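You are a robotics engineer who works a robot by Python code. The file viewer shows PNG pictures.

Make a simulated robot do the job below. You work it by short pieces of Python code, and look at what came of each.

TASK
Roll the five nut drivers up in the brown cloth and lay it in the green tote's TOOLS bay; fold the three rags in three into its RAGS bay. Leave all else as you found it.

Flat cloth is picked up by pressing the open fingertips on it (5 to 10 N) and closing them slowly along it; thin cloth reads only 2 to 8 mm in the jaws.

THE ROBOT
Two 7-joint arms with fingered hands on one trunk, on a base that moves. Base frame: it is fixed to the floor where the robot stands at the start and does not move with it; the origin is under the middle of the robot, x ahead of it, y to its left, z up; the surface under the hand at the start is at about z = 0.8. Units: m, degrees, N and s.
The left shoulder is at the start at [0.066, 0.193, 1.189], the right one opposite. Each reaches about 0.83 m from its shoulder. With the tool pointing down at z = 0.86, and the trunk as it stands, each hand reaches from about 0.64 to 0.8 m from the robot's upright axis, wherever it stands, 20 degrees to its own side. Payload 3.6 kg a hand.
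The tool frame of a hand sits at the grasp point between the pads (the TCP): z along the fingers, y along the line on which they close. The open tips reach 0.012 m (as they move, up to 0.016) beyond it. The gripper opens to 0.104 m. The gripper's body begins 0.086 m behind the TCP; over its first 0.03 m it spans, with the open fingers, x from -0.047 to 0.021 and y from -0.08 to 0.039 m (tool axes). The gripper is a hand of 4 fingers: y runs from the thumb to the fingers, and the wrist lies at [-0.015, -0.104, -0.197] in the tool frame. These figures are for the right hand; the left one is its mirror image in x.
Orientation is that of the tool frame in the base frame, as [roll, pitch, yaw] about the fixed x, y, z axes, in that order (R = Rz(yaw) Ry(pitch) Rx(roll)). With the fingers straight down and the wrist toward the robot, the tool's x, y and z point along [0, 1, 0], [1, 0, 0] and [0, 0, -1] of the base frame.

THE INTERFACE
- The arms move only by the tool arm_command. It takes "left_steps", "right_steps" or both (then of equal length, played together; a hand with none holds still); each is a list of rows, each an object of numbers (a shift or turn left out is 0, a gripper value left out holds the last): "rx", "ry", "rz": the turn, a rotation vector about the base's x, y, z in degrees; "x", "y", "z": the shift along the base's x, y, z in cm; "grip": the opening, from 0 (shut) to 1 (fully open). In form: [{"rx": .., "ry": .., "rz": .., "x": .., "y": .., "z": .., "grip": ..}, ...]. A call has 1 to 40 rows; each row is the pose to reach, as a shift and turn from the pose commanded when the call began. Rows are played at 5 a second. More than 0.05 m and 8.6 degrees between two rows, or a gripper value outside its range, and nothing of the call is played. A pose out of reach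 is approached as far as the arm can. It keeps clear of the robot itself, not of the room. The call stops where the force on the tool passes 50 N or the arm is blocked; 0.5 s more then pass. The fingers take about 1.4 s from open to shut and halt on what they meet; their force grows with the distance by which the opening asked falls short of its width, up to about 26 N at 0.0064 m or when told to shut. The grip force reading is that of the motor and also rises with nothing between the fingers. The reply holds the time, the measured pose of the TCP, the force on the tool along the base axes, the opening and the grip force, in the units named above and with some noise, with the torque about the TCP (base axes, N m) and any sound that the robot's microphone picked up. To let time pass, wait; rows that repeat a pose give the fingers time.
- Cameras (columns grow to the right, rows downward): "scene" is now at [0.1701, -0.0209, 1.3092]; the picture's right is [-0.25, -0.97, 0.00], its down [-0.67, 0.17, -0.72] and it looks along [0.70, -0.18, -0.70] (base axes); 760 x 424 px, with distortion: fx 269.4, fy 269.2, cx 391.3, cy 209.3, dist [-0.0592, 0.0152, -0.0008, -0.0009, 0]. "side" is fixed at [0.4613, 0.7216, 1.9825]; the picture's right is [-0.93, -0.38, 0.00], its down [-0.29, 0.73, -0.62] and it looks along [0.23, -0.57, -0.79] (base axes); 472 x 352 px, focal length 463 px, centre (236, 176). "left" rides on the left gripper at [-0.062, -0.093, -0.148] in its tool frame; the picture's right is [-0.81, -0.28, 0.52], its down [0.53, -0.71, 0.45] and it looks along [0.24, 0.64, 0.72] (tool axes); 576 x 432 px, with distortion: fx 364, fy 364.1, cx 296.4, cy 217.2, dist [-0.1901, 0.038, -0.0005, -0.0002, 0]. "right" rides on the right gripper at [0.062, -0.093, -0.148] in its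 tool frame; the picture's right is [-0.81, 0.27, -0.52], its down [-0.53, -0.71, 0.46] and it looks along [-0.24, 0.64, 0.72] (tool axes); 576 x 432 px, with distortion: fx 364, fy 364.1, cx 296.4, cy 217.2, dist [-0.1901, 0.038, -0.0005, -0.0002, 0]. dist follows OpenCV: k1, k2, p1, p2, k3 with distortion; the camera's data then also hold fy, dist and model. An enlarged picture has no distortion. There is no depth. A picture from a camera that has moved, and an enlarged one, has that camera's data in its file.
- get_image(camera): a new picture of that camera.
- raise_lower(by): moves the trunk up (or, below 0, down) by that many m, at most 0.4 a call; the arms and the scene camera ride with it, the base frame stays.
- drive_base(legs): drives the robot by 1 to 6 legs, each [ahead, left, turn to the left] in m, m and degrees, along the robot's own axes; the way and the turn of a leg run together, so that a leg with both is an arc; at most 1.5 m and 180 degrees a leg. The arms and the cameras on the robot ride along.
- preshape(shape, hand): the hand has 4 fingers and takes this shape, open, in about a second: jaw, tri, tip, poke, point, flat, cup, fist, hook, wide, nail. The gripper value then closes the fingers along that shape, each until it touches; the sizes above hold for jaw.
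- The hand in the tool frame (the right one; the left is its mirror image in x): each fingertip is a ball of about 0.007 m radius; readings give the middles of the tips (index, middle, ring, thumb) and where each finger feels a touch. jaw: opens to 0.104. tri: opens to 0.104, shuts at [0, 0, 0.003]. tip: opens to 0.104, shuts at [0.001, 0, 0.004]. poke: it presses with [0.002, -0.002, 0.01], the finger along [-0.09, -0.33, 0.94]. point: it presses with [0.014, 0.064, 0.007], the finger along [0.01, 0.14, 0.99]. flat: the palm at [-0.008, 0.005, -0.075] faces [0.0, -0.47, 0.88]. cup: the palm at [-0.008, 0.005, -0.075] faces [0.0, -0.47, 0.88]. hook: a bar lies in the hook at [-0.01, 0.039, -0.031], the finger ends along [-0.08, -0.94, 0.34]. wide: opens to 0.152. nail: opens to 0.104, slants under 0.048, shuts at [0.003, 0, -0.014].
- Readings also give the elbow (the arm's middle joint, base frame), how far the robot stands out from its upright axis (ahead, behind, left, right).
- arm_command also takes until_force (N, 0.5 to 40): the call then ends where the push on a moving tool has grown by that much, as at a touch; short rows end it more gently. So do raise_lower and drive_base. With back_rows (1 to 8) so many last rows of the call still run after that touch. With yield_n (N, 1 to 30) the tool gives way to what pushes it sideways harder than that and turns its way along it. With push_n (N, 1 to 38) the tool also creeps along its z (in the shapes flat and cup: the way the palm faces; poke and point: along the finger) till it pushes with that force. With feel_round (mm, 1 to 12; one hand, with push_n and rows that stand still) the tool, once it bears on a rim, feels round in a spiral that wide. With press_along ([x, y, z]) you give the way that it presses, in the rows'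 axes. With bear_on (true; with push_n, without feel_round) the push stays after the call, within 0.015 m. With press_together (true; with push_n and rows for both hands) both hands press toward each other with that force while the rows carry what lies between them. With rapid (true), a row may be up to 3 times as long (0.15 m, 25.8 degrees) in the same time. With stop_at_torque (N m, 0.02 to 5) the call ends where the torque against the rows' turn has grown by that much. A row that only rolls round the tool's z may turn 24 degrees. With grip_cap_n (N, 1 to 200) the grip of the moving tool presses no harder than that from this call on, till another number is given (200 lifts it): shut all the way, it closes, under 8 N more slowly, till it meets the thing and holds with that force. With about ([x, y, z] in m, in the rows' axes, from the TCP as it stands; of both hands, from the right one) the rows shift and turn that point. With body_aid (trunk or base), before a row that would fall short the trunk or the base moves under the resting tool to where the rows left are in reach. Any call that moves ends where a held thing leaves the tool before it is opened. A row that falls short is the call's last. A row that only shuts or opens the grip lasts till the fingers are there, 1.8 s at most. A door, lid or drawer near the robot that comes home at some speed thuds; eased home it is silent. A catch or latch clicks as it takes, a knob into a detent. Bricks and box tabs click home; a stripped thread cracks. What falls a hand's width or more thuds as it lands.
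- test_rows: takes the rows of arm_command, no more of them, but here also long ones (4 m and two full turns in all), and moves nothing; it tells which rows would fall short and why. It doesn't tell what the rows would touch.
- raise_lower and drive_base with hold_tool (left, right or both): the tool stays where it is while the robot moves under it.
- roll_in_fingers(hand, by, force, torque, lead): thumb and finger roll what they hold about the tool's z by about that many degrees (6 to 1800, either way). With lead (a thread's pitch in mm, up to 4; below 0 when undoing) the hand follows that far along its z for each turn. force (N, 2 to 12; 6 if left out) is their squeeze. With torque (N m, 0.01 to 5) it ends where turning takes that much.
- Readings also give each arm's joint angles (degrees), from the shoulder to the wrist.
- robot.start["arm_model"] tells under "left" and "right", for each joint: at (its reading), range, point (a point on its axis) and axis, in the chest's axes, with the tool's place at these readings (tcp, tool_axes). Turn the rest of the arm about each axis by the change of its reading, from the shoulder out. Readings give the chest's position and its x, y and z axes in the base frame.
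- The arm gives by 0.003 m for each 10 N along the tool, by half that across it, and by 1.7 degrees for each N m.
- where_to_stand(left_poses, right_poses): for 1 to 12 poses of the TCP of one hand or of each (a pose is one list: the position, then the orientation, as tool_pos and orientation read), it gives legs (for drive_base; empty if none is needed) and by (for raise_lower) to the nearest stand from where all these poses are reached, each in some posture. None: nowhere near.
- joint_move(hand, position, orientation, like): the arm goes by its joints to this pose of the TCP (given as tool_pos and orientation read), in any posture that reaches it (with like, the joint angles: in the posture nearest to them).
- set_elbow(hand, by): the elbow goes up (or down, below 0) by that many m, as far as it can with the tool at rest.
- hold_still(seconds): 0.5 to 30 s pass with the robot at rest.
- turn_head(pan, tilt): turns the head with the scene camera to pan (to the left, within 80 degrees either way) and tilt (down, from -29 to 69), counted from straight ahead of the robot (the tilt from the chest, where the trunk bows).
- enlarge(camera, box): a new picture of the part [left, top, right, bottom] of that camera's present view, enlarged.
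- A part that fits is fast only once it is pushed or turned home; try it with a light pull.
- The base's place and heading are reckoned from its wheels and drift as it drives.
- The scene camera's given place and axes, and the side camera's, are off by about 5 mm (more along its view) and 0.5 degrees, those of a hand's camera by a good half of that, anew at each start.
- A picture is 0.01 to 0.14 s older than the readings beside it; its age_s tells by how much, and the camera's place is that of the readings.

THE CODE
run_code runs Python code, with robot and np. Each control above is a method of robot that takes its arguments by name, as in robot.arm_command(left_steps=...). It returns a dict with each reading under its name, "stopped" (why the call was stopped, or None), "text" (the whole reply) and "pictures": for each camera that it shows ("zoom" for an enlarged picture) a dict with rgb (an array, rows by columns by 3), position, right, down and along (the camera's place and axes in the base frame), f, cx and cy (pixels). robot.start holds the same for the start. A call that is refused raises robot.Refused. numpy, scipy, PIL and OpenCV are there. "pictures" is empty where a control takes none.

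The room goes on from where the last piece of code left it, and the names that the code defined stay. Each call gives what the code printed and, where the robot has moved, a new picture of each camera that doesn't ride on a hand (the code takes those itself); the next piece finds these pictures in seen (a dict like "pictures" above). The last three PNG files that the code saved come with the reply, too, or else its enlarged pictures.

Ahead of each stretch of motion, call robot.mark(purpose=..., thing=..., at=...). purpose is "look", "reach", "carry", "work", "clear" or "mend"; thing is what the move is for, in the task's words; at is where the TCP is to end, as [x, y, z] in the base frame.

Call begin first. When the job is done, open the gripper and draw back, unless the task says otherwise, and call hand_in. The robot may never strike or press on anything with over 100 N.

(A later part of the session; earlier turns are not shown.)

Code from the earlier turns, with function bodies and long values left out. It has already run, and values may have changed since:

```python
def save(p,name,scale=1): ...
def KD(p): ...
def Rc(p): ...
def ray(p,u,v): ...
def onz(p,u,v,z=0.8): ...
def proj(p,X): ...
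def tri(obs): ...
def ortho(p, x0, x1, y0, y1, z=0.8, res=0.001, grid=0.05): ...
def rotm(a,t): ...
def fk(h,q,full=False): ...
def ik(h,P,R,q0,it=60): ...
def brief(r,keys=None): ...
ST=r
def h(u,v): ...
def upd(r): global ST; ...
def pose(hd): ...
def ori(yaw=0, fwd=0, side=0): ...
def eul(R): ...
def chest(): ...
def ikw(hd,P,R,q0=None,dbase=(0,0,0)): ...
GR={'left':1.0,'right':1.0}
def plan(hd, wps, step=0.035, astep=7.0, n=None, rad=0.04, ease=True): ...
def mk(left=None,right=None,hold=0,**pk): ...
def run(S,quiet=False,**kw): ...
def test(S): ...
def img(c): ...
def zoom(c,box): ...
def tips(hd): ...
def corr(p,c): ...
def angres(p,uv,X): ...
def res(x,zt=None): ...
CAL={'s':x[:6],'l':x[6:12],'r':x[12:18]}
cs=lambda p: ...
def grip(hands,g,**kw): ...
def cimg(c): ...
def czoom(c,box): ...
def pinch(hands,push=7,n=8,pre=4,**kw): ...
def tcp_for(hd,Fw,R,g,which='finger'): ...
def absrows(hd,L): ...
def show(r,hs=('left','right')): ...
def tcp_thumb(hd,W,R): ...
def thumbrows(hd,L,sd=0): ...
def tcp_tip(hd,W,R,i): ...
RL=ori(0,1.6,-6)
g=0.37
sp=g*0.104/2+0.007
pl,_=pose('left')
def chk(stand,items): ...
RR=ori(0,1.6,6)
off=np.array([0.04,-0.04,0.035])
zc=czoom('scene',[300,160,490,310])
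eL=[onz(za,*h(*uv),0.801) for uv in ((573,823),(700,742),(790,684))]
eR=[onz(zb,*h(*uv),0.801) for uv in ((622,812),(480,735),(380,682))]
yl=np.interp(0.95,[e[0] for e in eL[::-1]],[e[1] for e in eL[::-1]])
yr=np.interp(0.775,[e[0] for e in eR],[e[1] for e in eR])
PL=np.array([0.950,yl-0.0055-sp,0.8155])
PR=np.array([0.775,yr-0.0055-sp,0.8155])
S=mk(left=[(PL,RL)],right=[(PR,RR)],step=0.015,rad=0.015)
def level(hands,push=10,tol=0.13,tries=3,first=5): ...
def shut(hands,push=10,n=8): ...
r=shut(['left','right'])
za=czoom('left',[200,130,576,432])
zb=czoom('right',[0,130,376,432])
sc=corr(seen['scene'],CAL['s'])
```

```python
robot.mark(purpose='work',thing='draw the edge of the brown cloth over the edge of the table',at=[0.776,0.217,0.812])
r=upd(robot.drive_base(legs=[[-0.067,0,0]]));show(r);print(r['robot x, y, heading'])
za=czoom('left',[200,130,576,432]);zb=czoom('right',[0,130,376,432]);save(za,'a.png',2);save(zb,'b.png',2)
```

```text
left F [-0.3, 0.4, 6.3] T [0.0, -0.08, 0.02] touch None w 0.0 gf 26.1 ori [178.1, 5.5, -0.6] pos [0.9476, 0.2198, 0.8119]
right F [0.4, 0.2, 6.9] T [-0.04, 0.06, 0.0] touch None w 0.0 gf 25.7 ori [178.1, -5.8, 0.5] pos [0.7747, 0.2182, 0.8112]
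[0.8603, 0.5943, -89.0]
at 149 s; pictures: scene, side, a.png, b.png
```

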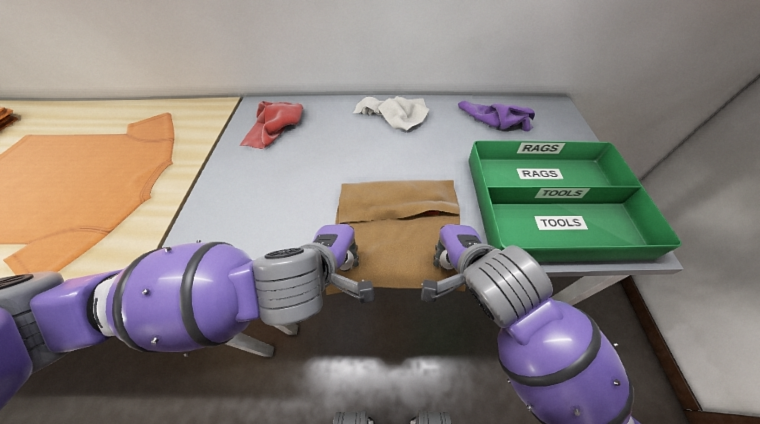

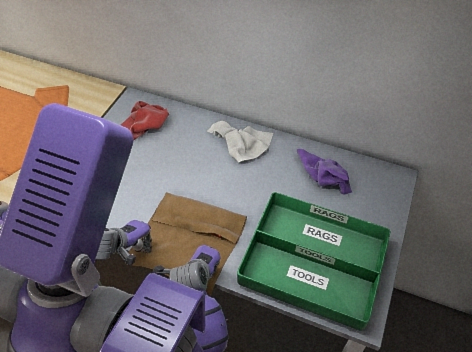

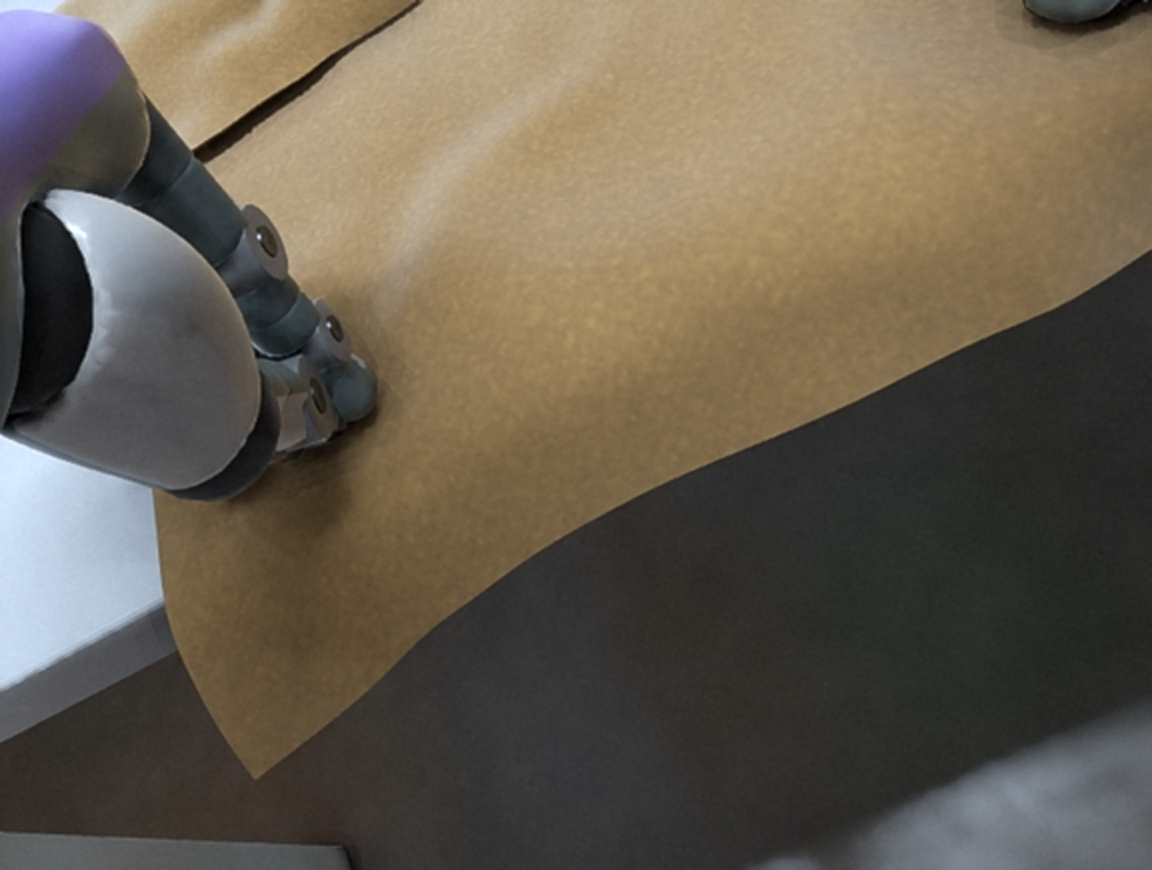

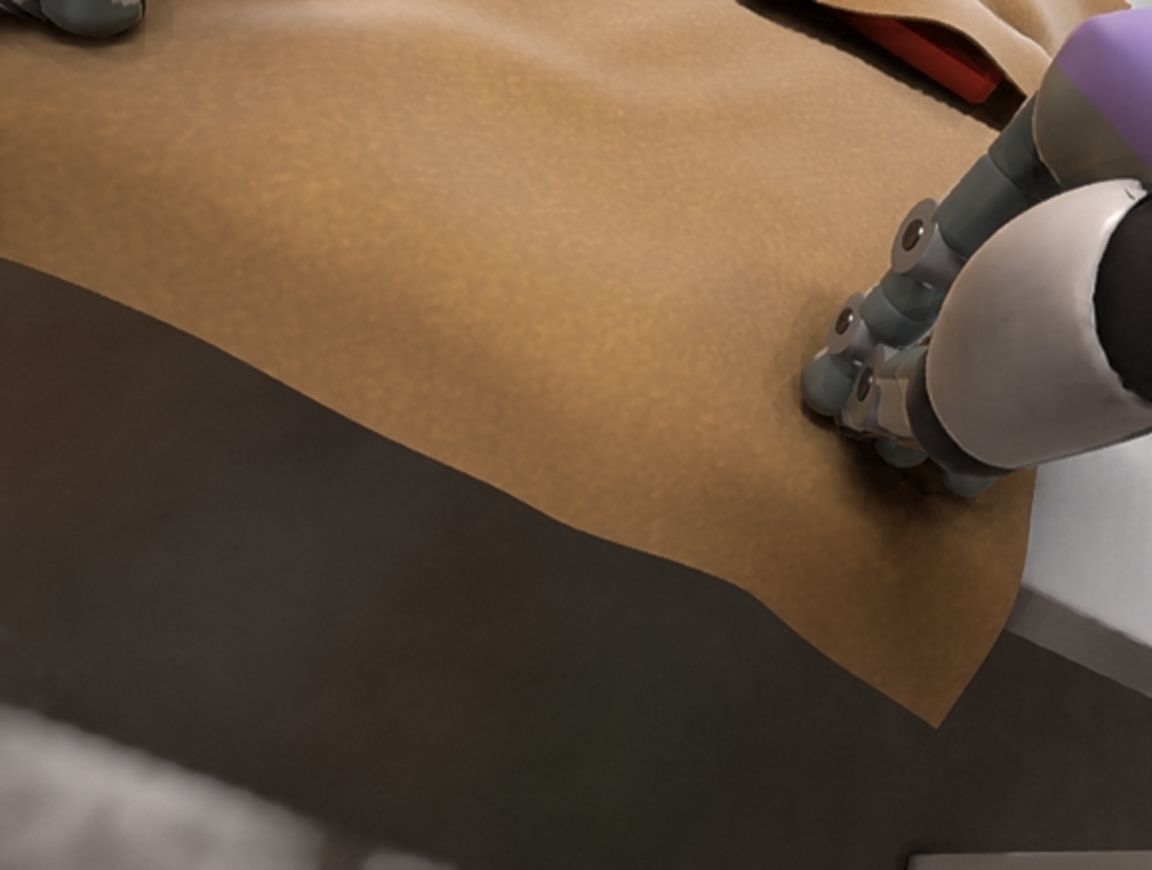

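```python
robot.mark(purpose='reach',thing='overhanging edge of the brown cloth',at=[0.765,0.262,0.80])
run({k+'_steps':[{'z':1.0,'grip':0.08},{'z':2.2,'grip':0.2}] for k in ('left','right')},quiet=True)
r=upd(robot.drive_base(legs=[[-0.105,0,0]]));brief(r)
RL=ori(0,40,-3);RR=ori(0,40,3)
S=mk(left=[([0.955,0.285,0.815],RL,0.35)],right=[([0.765,0.285,0.815],RR,0.35)],step=0.025,rad=0.02);test(S);r=run(S)
print(tips('left'),tips('right'))
za=czoom('left',[200,130,576,432]);zb=czoom('right',[0,130,376,432]);save(za,'a.png',2);save(zb,'b.png',2)
zc=czoom('scene',[310,135,480,255]);save(zc,'c.png',2)
```

```text
time_s=151.7; stopped=None; left_tool_pos=[0.9465, 0.3236, 0.8337]; left_orientation=[178.2, 5.5, -0.6]; left_wrist_force=[-0.2, 0.2, -0.1]; left_gripper_width=0.0204; left_grip_force=0.0; left_joint angles=[67.0, 46.9, -78.6, 137.5, 10.8, -86.3, 84.7]; left_elbow=[1.266, 0.485, 1.015]; right_tool_pos=[0.7733, 0.322, 0.8331]; right_orientation=[178.2, -5.7, 0.5]; right_wrist_force=[-0.1, 0.6, 0.1]; right_gripper_width=0.0197; right_grip_force=0.0; right_joint angles=[21.7, 20.1, -27.4, 138.4, -2.0, -89.2, 36.9]; right_elbow=[0.576, 0.63, 0.89]; robot x, y, heading=[0.8617, 0.7028, -88.8]; chest position=[0.8624, 0.6542, 1.1976]
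every row is in reach
left fingertips at the last pose, as now bent (base frame): [[0.949, 0.268, 0.823], [0.966, 0.269, 0.823], [0.982, 0.27, 0.825], [0.955, 0.296, 0.801]]
right fingertips at the last pose, as now bent (base frame): [[0.771, 0.268, 0.824], [0.754, 0.269, 0.822], [0.738, 0.27, 0.825], [0.765, 0.297, 0.8]]
time_s=153.7; stopped=None; left_tool_pos=[0.9546, 0.2853, 0.8146]; left_orientation=[140.1, 2.5, -1.9]; left_wrist_force=[-1.8, -1.1, -0.2]; left_gripper_width=0.036; left_grip_force=0.0; left_joint angles=[53.9, 44.9, -90.8, 123.9, -51.0, -80.2, 100.8]; left_elbow=[1.257, 0.531, 0.974]; right_tool_pos=[0.7652, 0.2847, 0.8145]; right_orientation=[140.1, -2.2, 1.9]; right_wrist_force=[0.0, 0.4, 0.0]; right_gripper_width=0.0353; right_grip_force=0.1; right_joint angles=[0.8, 16.5, -25.5, 124.7, -55.3, -33.5, 62.2]; right_elbow=[0.592, 0.739, 0.904]; robot x, y, heading=[0.8617, 0.7032, -88.8]; chest position=[0.8624, 0.6539, 1.1973]
  >> ["left joints allow a turn about the tool's z of: [120.0, -140.0]", "right joints allow a turn about the tool's z of: [10.0, -300.0]"]
[[0.9494 0.2639 0.8277]
 [0.9653 0.2636 0.827 ]
 [0.9822 0.2644 0.8299]
 [0.9539 0.3031 0.7952]] [[0.7713 0.2635 0.828 ]
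 [0.7548 0.2627 0.8264]
 [0.737  0.2647 0.8301]
 [0.7651 0.3026 0.7954]]
at 154 s; pictures: scene, side, a.png, b.png, c.png
```

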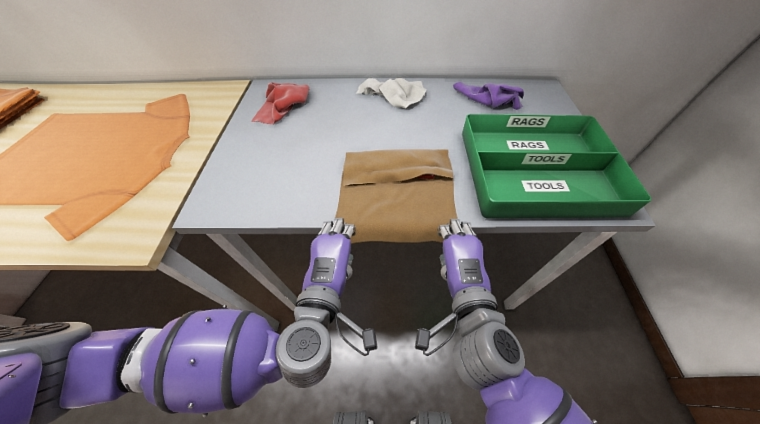

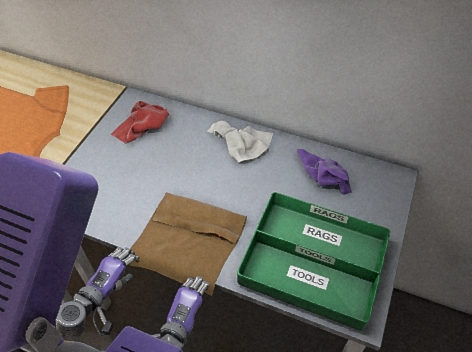

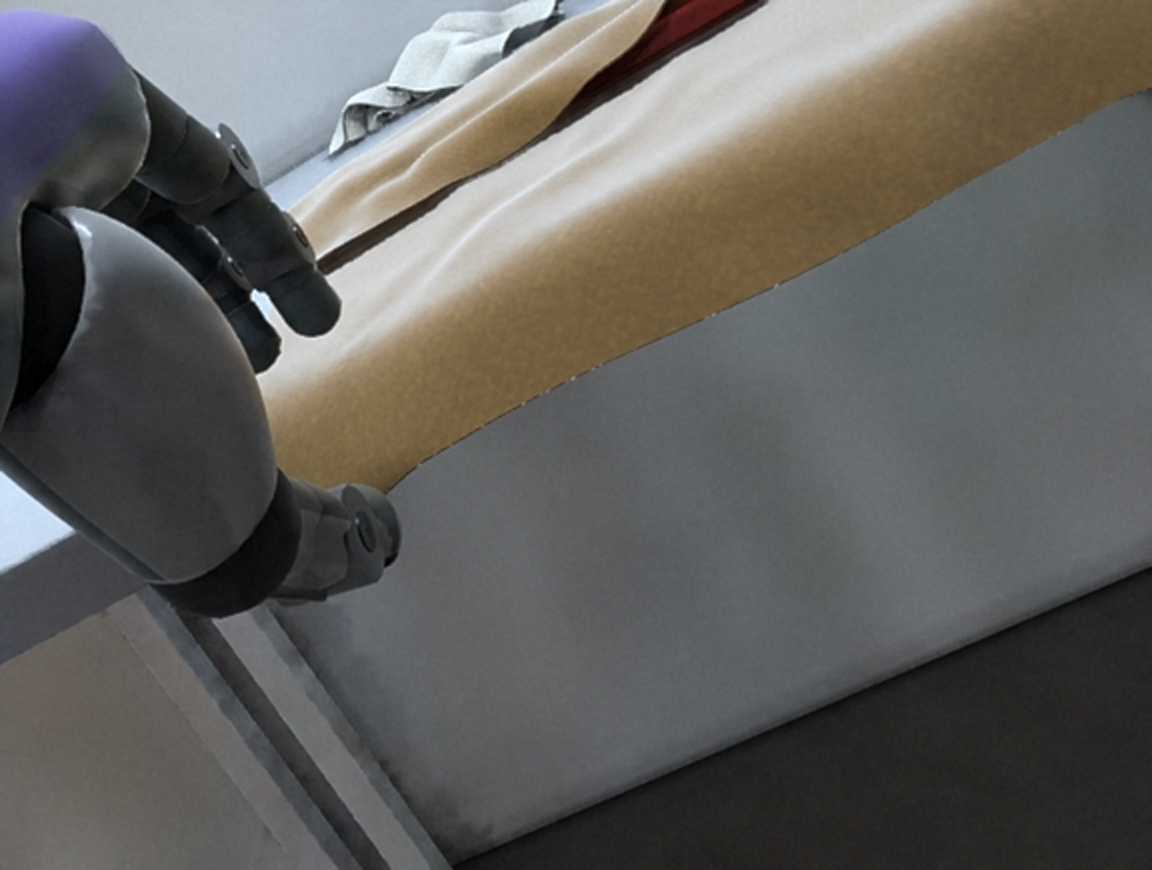

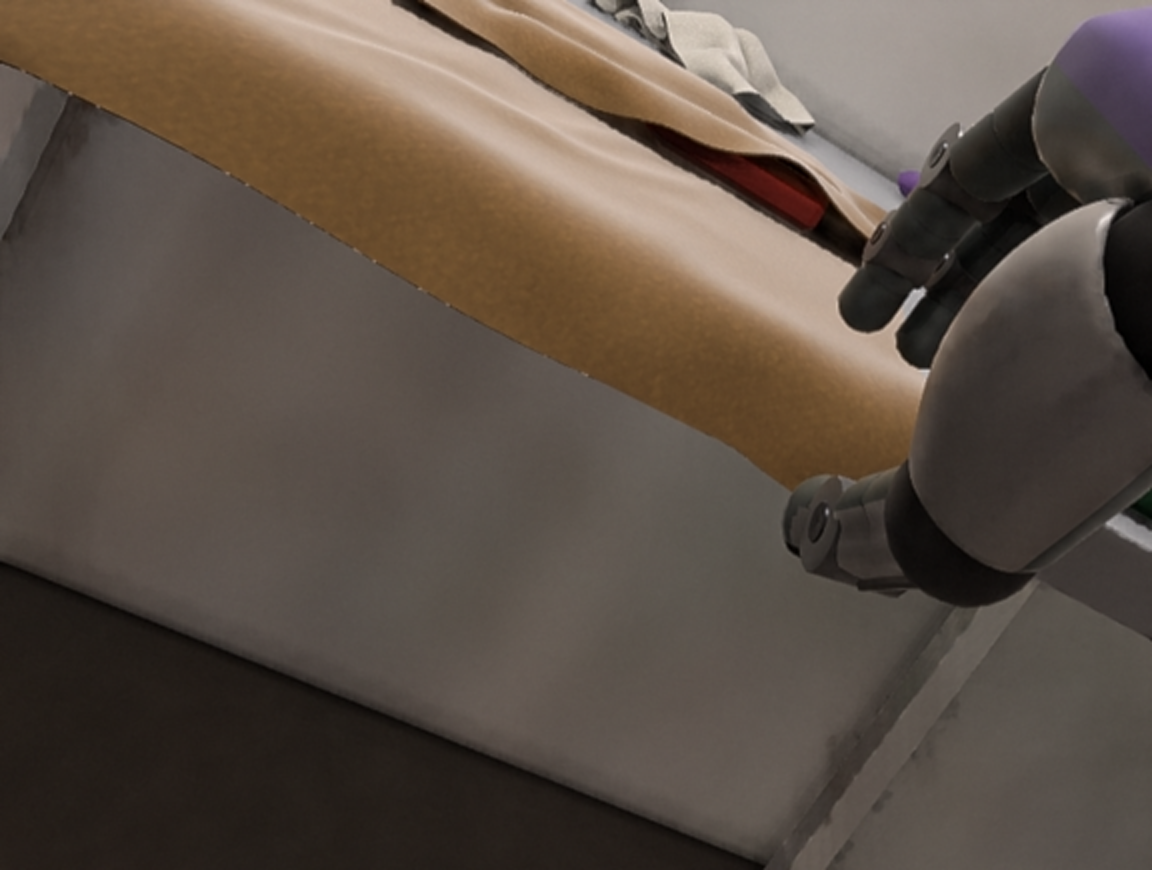

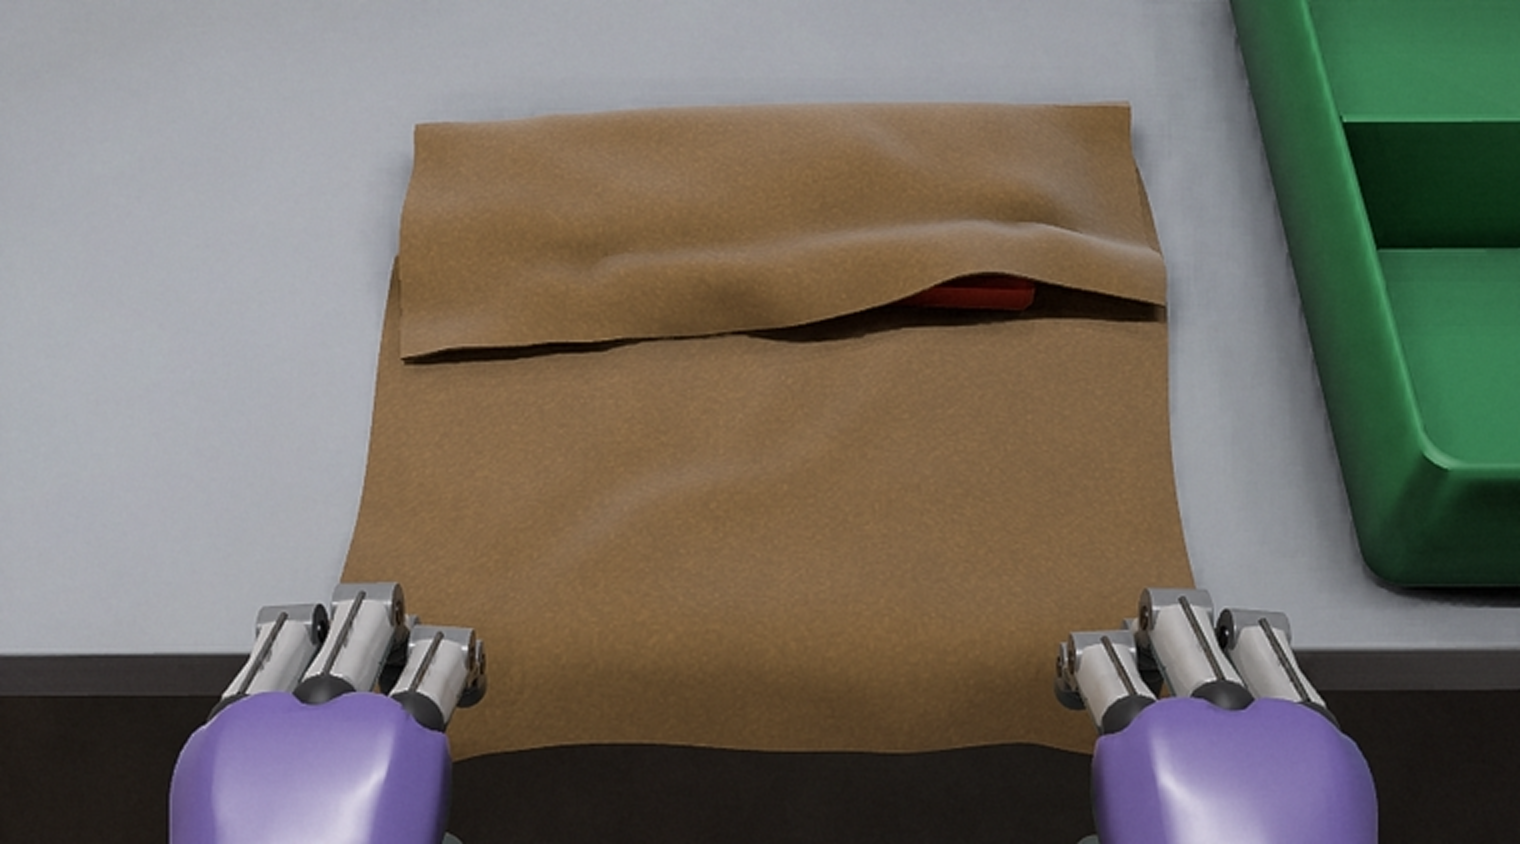

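```python
def tricurve(pa,uv,pb,poly):
    poly=np.array([h(*q) for q in poly],float);best=None
    for a,b in zip(poly[:-1],poly[1:]):
        for t in np.linspace(0,1,25):
            X,e=tri([(pa,*h(*uv)),(pb,*(a+(b-a)*t))])
            if best is None or e[0]<best[1]:best=(X,e[0])
    return best
edge=[(452,764),(520,750),(590,743),(700,747),(800,752),(900,753),(980,746),(1030,743),(1092,752)]
for uv in ((392,487),(420,464),(525,405),(780,285)):print('L',tricurve(za,uv,zc,edge))
for uv in ((790,488),(720,440),(585,374),(300,217)):print('R',tricurve(zb,uv,zc,edge))
print('table',onz(zc,*h(100,653),0.8),onz(zc,*h(1450,649),0.8),onz(za,*h(40,555),0.8),onz(zb,*h(1135,532),0.8))
print('red',tri([(zc,*h(1030,293)),(zb,*h(822,208))]),onz(zc,*h(1030,293),0.8115))
print('fold',[onz(zc,*h(*uv),0.818) for uv in ((417,125),(560,112),(760,103),(960,103),(1128,103))])
print('flap',[onz(zc,*h(*uv),z) for uv,z in (((402,357),0.806),((735,333),0.804),((985,272),0.824),((1165,305),0.81))])
print('tote',onz(zc,*h(1345,120),0.865),onz(zc,*h(1445,468),0.865))
```

```text
L (array([0.9556, 0.2642, 0.7785]), 0.0002)
L (array([0.947 , 0.2627, 0.7797]), 0.0001)
L (array([0.9184, 0.2566, 0.7777]), 0.0002)
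L (array([0.8556, 0.2569, 0.775 ]), 0.0)
R (array([0.759 , 0.2561, 0.7753]), 0.0)
R (array([0.7807, 0.2546, 0.7772]), 0.0001)
R (array([0.8172, 0.2586, 0.7779]), 0.0)
R (array([0.8873, 0.2575, 0.7788]), 0.0001)
table [1.0651 0.2387 0.8   ] [0.6498 0.2325 0.8   ] [1.0567 0.246  0.8   ] [0.648 0.224 0.8  ]
red (array([0.7703, 0.1025, 0.8166]), [0.0005, 0.0005]) [0.7698 0.0978 0.8115]
fold [array([0.9886, 0.0239, 0.818 ]), array([0.9368, 0.0165, 0.818 ]), array([0.8633, 0.011 , 0.818 ]), array([0.7896, 0.0103, 0.818 ]), array([0.7277, 0.0097, 0.818 ])]
flap [array([0.9843, 0.1242, 0.806 ]), array([0.8712, 0.1105, 0.804 ]), array([0.7867, 0.0998, 0.824 ]), array([0.7235, 0.1015, 0.81  ])]
tote [0.6707 0.0689 0.865 ] [0.667  0.2118 0.865 ]
at 154 s; pictures: none, as the robot has not moved
```

```python
def trow(hd,L,sd,yaw=0):
    return absrows(hd,[(tcp_for(hd,[x,y,z],ori(yaw,f,sd),g,'thumb'),ori(yaw,f,sd),g) for x,y,z,f,g in L])
def under(x,ye,dz=0):
    return [(x,0.299,0.784,45,0.42),(x,0.291,0.771+dz,50,0.5),(x,0.278,0.764+dz,54,0.54),(x,ye+0.025,0.763+dz,55,0.55),(x,ye+0.019,0.765+dz,55,0.55),(x,ye+0.018,0.775,55,0.52),(x,ye+0.019,0.786,55,0.45),(x,ye+0.020,0.794,55,0.36)]
S={'left_steps':trow('left',under(0.955,0.237),-2),'right_steps':trow('right',under(0.765,0.234,-0.002),2)}
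test(S);r=run(S,quiet=True);show(r);print(tips('left'),tips('right'))
za=czoom('left',[200,130,576,432]);zb=czoom('right',[0,130,376,432]);save(za,'a.png',2);save(zb,'b.png',2)
```

```text
every row is in reach
left fingertips at the last pose, as now bent (base frame): [[0.949, 0.227, 0.835], [0.966, 0.226, 0.835], [0.983, 0.228, 0.838], [0.955, 0.256, 0.794]]
right fingertips at the last pose, as now bent (base frame): [[0.771, 0.224, 0.835], [0.754, 0.224, 0.835], [0.737, 0.226, 0.838], [0.765, 0.254, 0.794]]
left F [-2.5, -1.4, -0.3] T [0.0, -0.08, 0.36] touch None w 0.0379 gf 0.1 ori [124.7, 1.0, -1.6] pos [0.9555, 0.2447, 0.8168]
right F [0.1, 0.3, -0.2] T [-0.07, 0.0, -0.01] touch None w 0.0377 gf 0.1 ori [125.0, -1.3, 1.7] pos [0.7647, 0.2423, 0.8171]
[[0.9495 0.2279 0.8342]
 [0.9655 0.2266 0.8364]
 [0.9832 0.2288 0.8365]
 [0.9552 0.2556 0.7978]] [[0.7711 0.2261 0.8361]
 [0.7535 0.2231 0.8371]
 [0.737  0.2269 0.8363]
 [0.7646 0.2534 0.7979]]
at 156 s; pictures: scene, side, a.png, b.png
```

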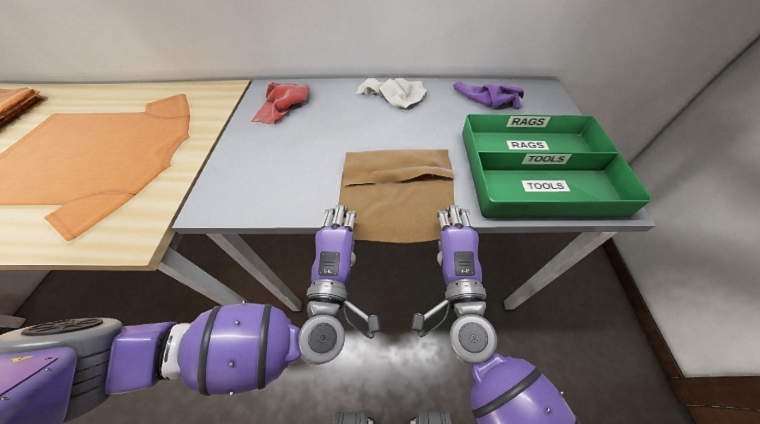

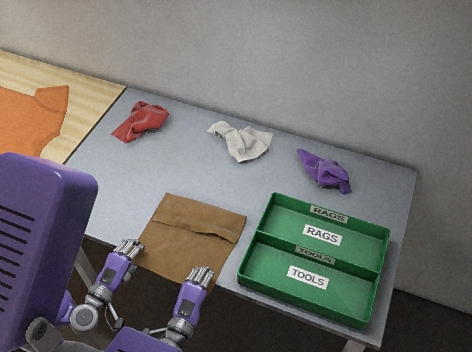

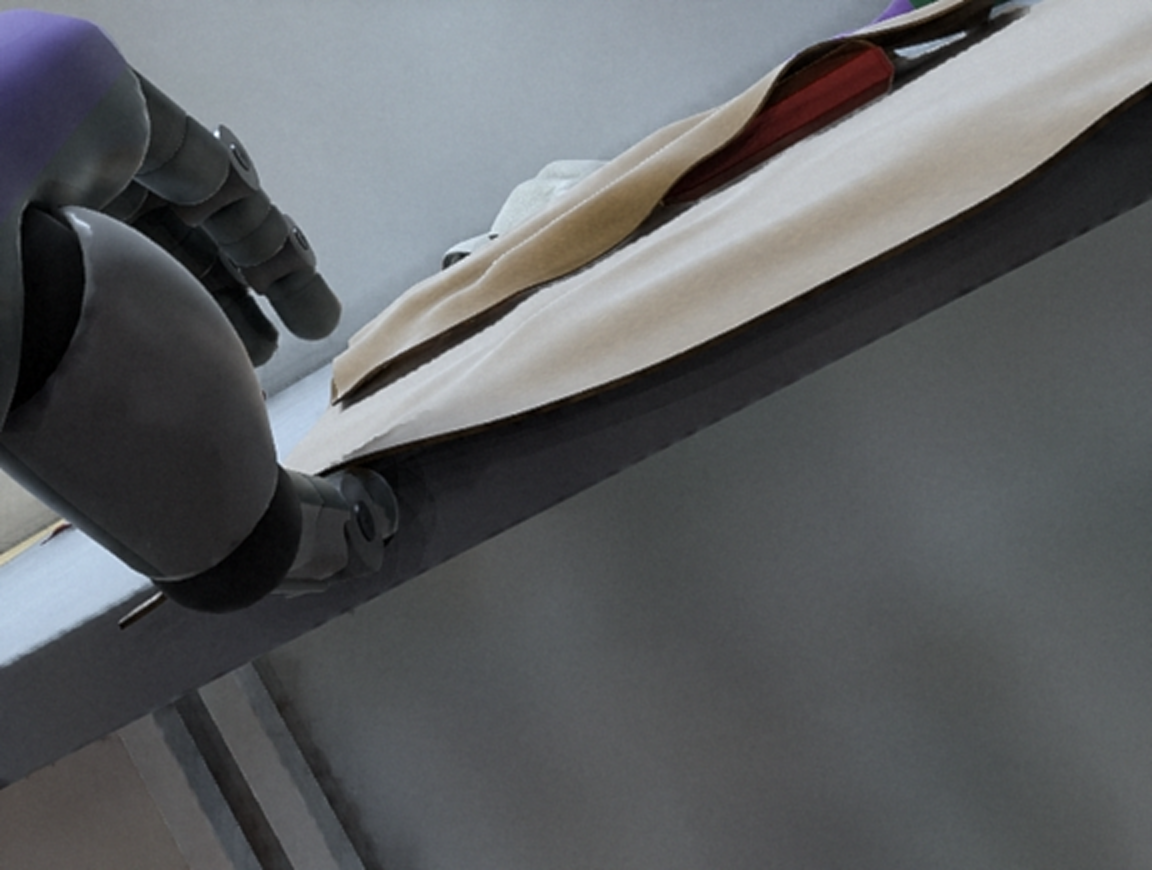

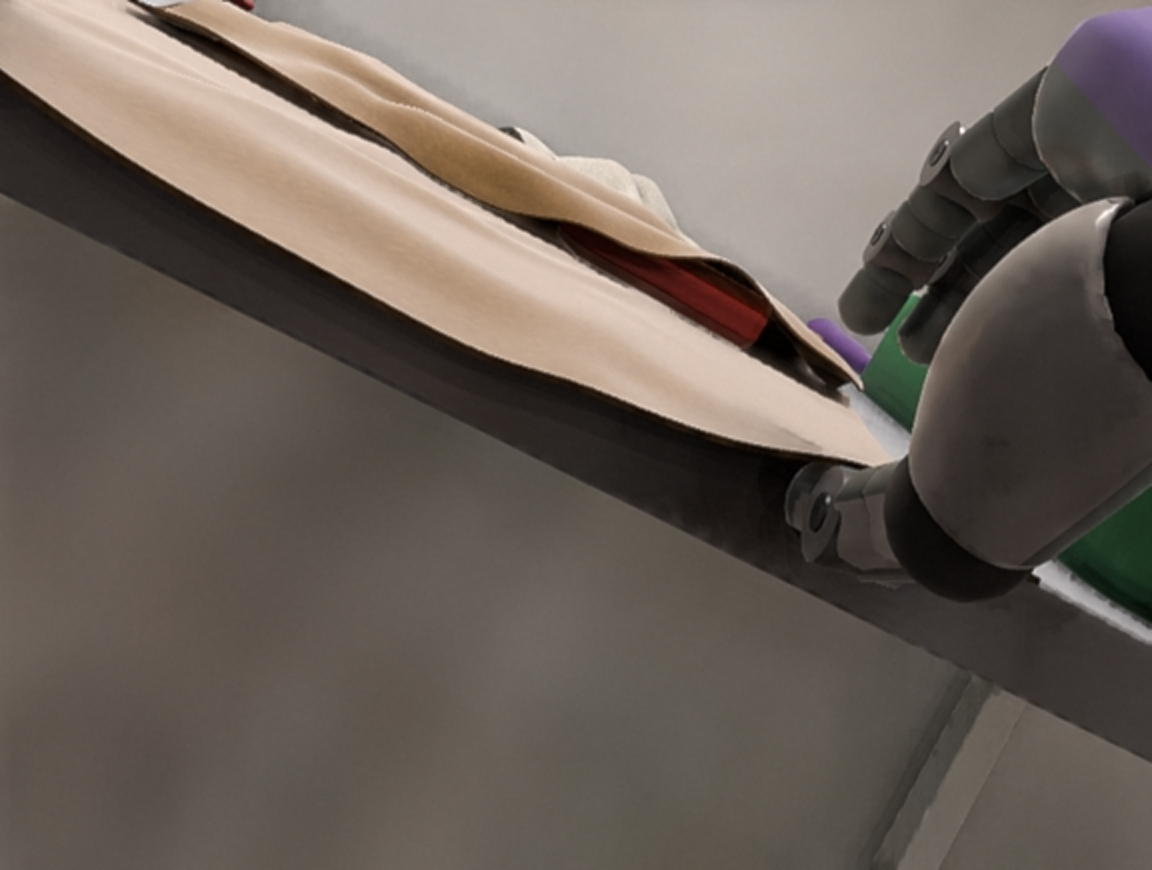

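```python
S={'left_steps':trow('left',[(0.955,0.257,0.795,55,g) for g in (0.26,0.15,0.05,0.0,0.0)],-2),'right_steps':trow('right',[(0.765,0.254,0.795,55,g) for g in (0.26,0.15,0.05,0.0,0.0)],2)}
r=run(S,quiet=True);show(r)
robot.mark(purpose='work',thing='wind the brown cloth round the nut drivers',at=[0.765,-0.018,0.822])
def pinrows(hd,L,sd,yaw=0,g=0.0):
    return absrows(hd,[(np.array([x,y,z])-ori(yaw,f,sd)@np.array([0,0,0.004]),ori(yaw,f,sd),g) for x,y,z,f in L])
arc=[(0.252,0.815,55),(0.245,0.840,53),(0.229,0.870,49),(0.206,0.898,44),(0.177,0.922,38),(0.145,0.937,32),(0.111,0.942,26)]
S={'left_steps':pinrows('left',[(0.955,y,z,f) for y,z,f in arc],-2),'right_steps':pinrows('right',[(0.765,y-0.003,z,f) for y,z,f in arc],2)}
r=run(S,quiet=True);show(r)
za=cimg('left');zb=cimg('right');save(za,'a.png',2);save(czoom('side',[120,170,260,300]),'b.png',2);save(czoom('scene',[310,115,480,235]),'c.png',2)
```

```text
left F [-2.1, -1.6, 0.5] T [0.07, -0.08, 0.31] touch None w 0.0 gf 0.0 ori [125.2, 1.0, -1.6] pos [0.9546, 0.2548, 0.8029]
right F [0.2, 0.0, 0.0] T [-0.09, 0.01, 0.01] touch None w 0.0 gf 9.0 ori [124.9, -1.3, 1.6] pos [0.7645, 0.252, 0.8023]
left F [-1.8, -0.3, -0.2] T [0.0, -0.14, 0.15] touch None w 0.0 gf 26.2 ori [154.0, 1.9, -0.9] pos [0.955, 0.1127, 0.946]
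right F [0.7, 0.5, 0.1] T [-0.06, 0.0, 0.01] touch None w 0.0 gf 26.1 ori [153.9, -1.4, 1.1] pos [0.7656, 0.1101, 0.9461]
at 160 s; pictures: scene, side, a.png, b.png, c.png
```

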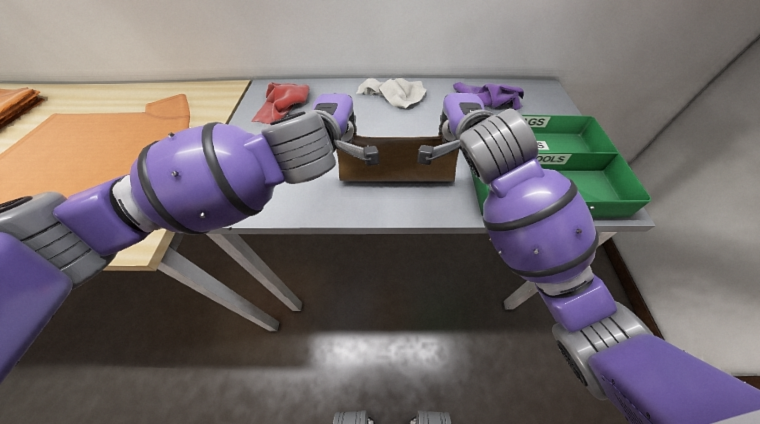

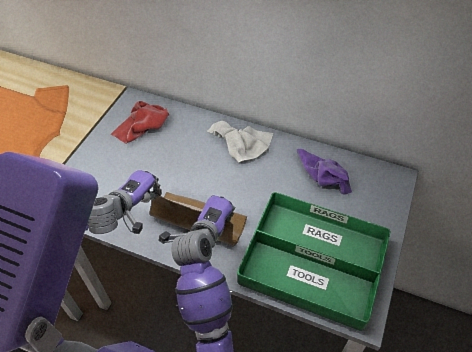

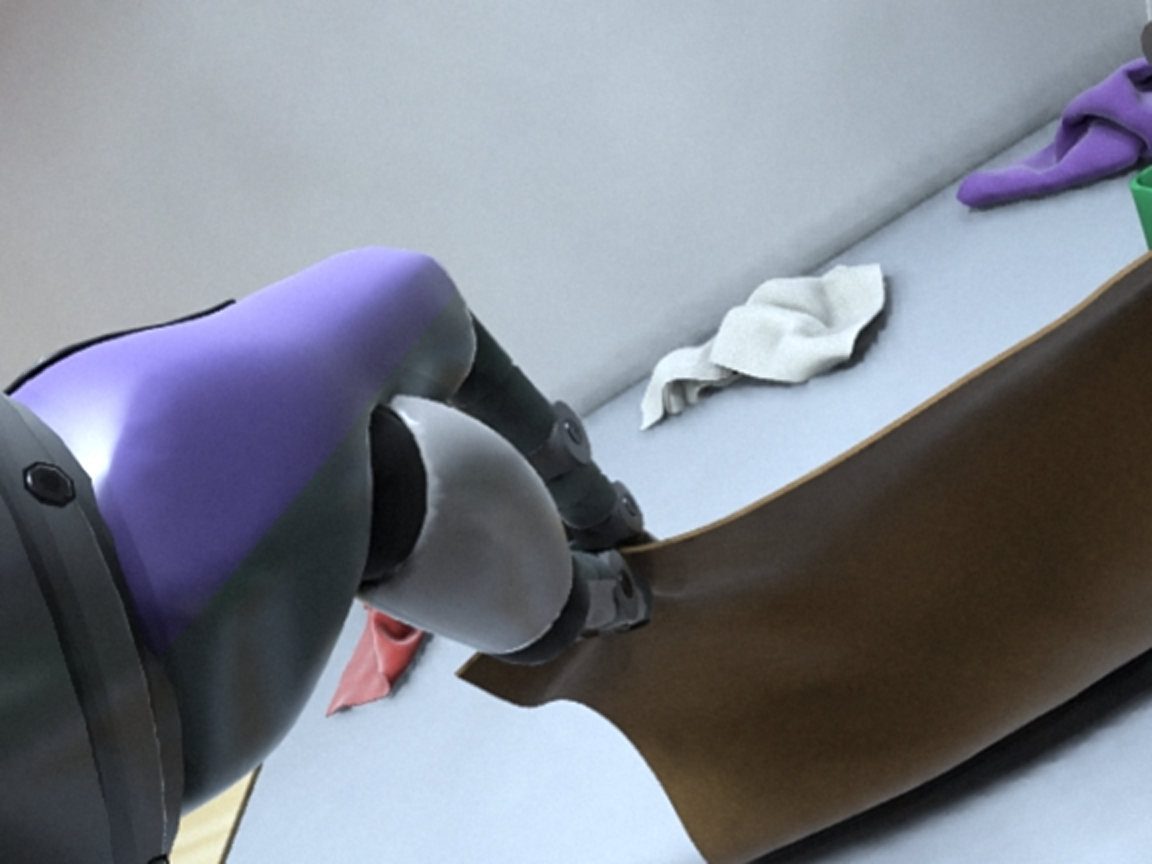

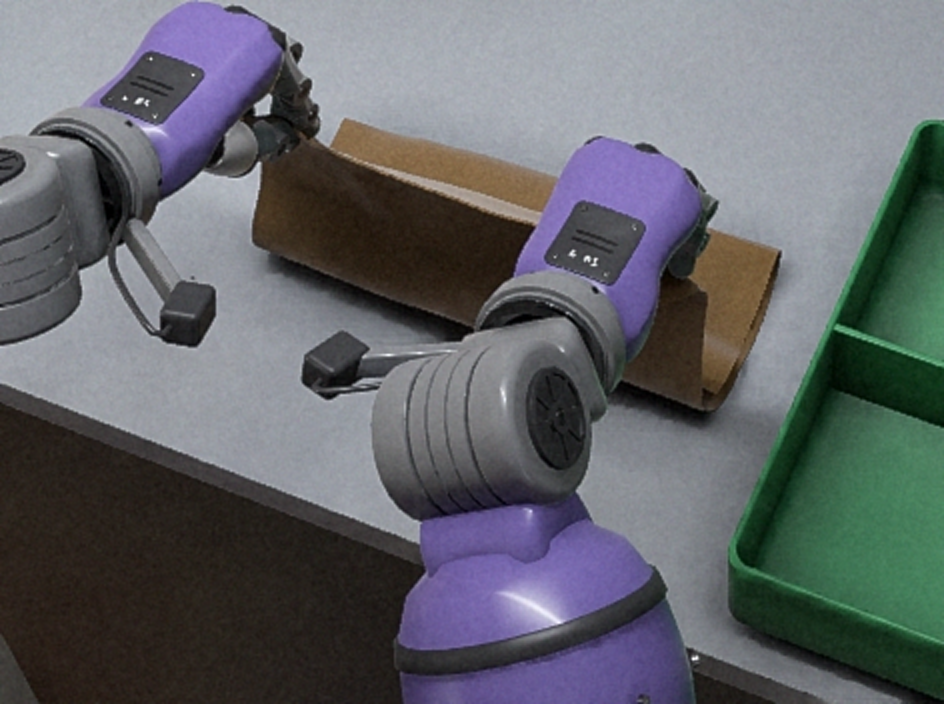

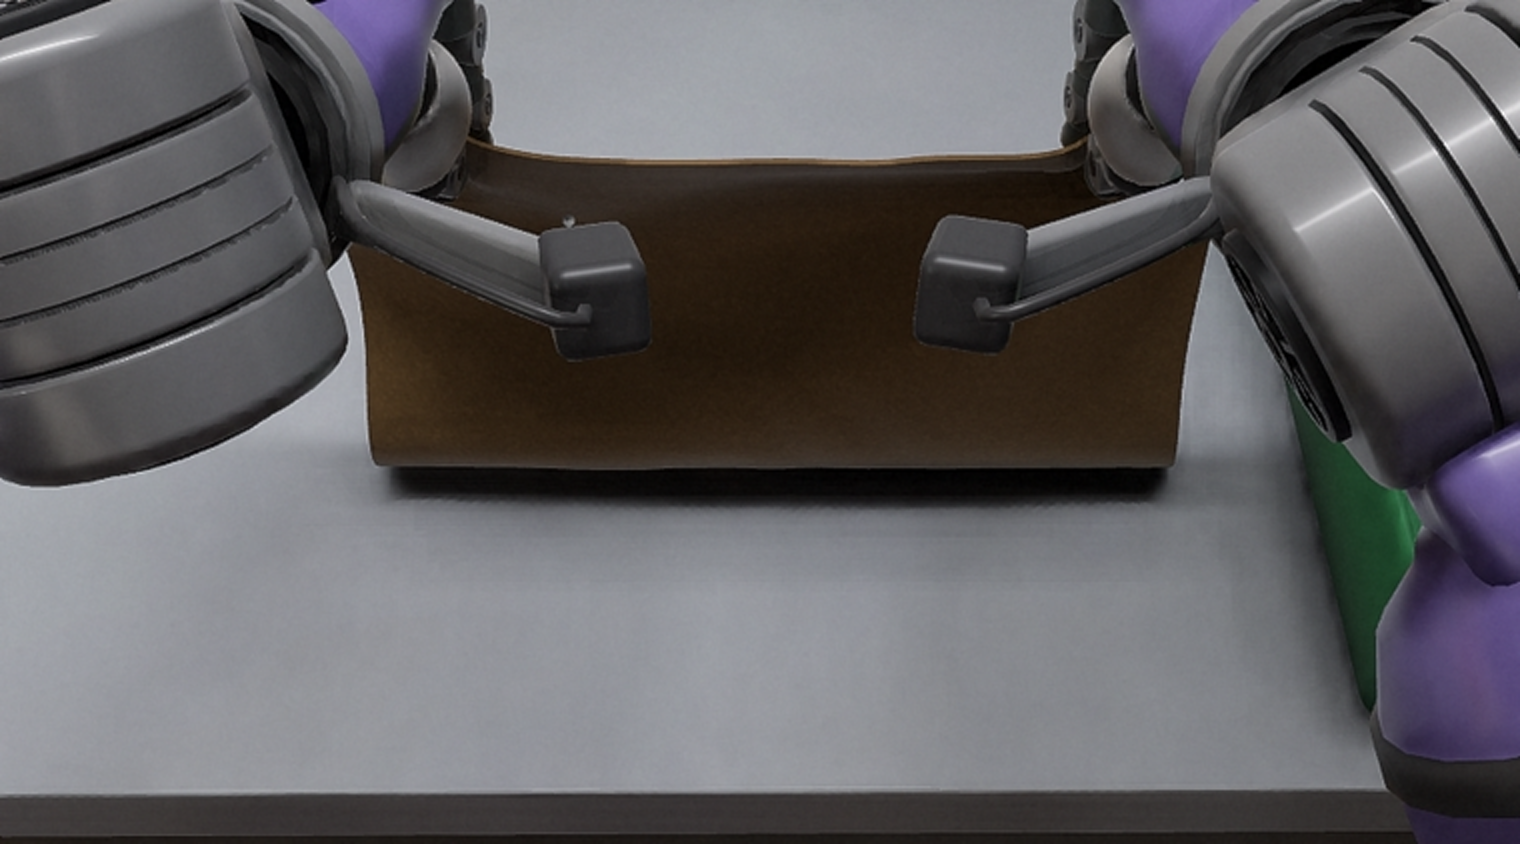

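```python
arc=[(0.078,0.942,23),(0.046,0.930,20),(0.018,0.911,18),(-0.003,0.886,16),(-0.017,0.860,14),(-0.023,0.838,13),(-0.024,0.823,12)]
S={'left_steps':pinrows('left',[(0.955,y,z,f) for y,z,f in arc],-2),'right_steps':pinrows('right',[(0.765,y-0.003,z,f) for y,z,f in arc],2)}
test(S);r=run(S,quiet=True);show(r)
za=cimg('left');zb=cimg('right');save(za,'a.png',2);save(czoom('side',[130,160,270,270]),'b.png',2);save(czoom('scene',[310,105,480,205]),'c.png',2)
```

```text
every row is in reach
left fingertips at the last pose, as now bent (base frame): [[0.949, -0.027, 0.823], [0.963, -0.028, 0.822], [0.984, -0.023, 0.825], [0.957, -0.019, 0.822]]
right fingertips at the last pose, as now bent (base frame): [[0.771, -0.033, 0.823], [0.752, -0.029, 0.823], [0.737, -0.027, 0.825], [0.764, -0.023, 0.823]]
left F [-2.4, -0.2, 0.3] T [0.02, -0.08, 0.07] touch None w 0.0 gf 26.6 ori [168.0, 2.0, -0.4] pos [0.9565, -0.0235, 0.8254]
right F [1.6, 0.4, 0.2] T [-0.04, -0.03, 0.0] touch None w 0.0 gf 25.5 ori [168.2, -2.3, 0.1] pos [0.7654, -0.0263, 0.827]
at 162 s; pictures: scene, side, a.png, b.png, c.png
```

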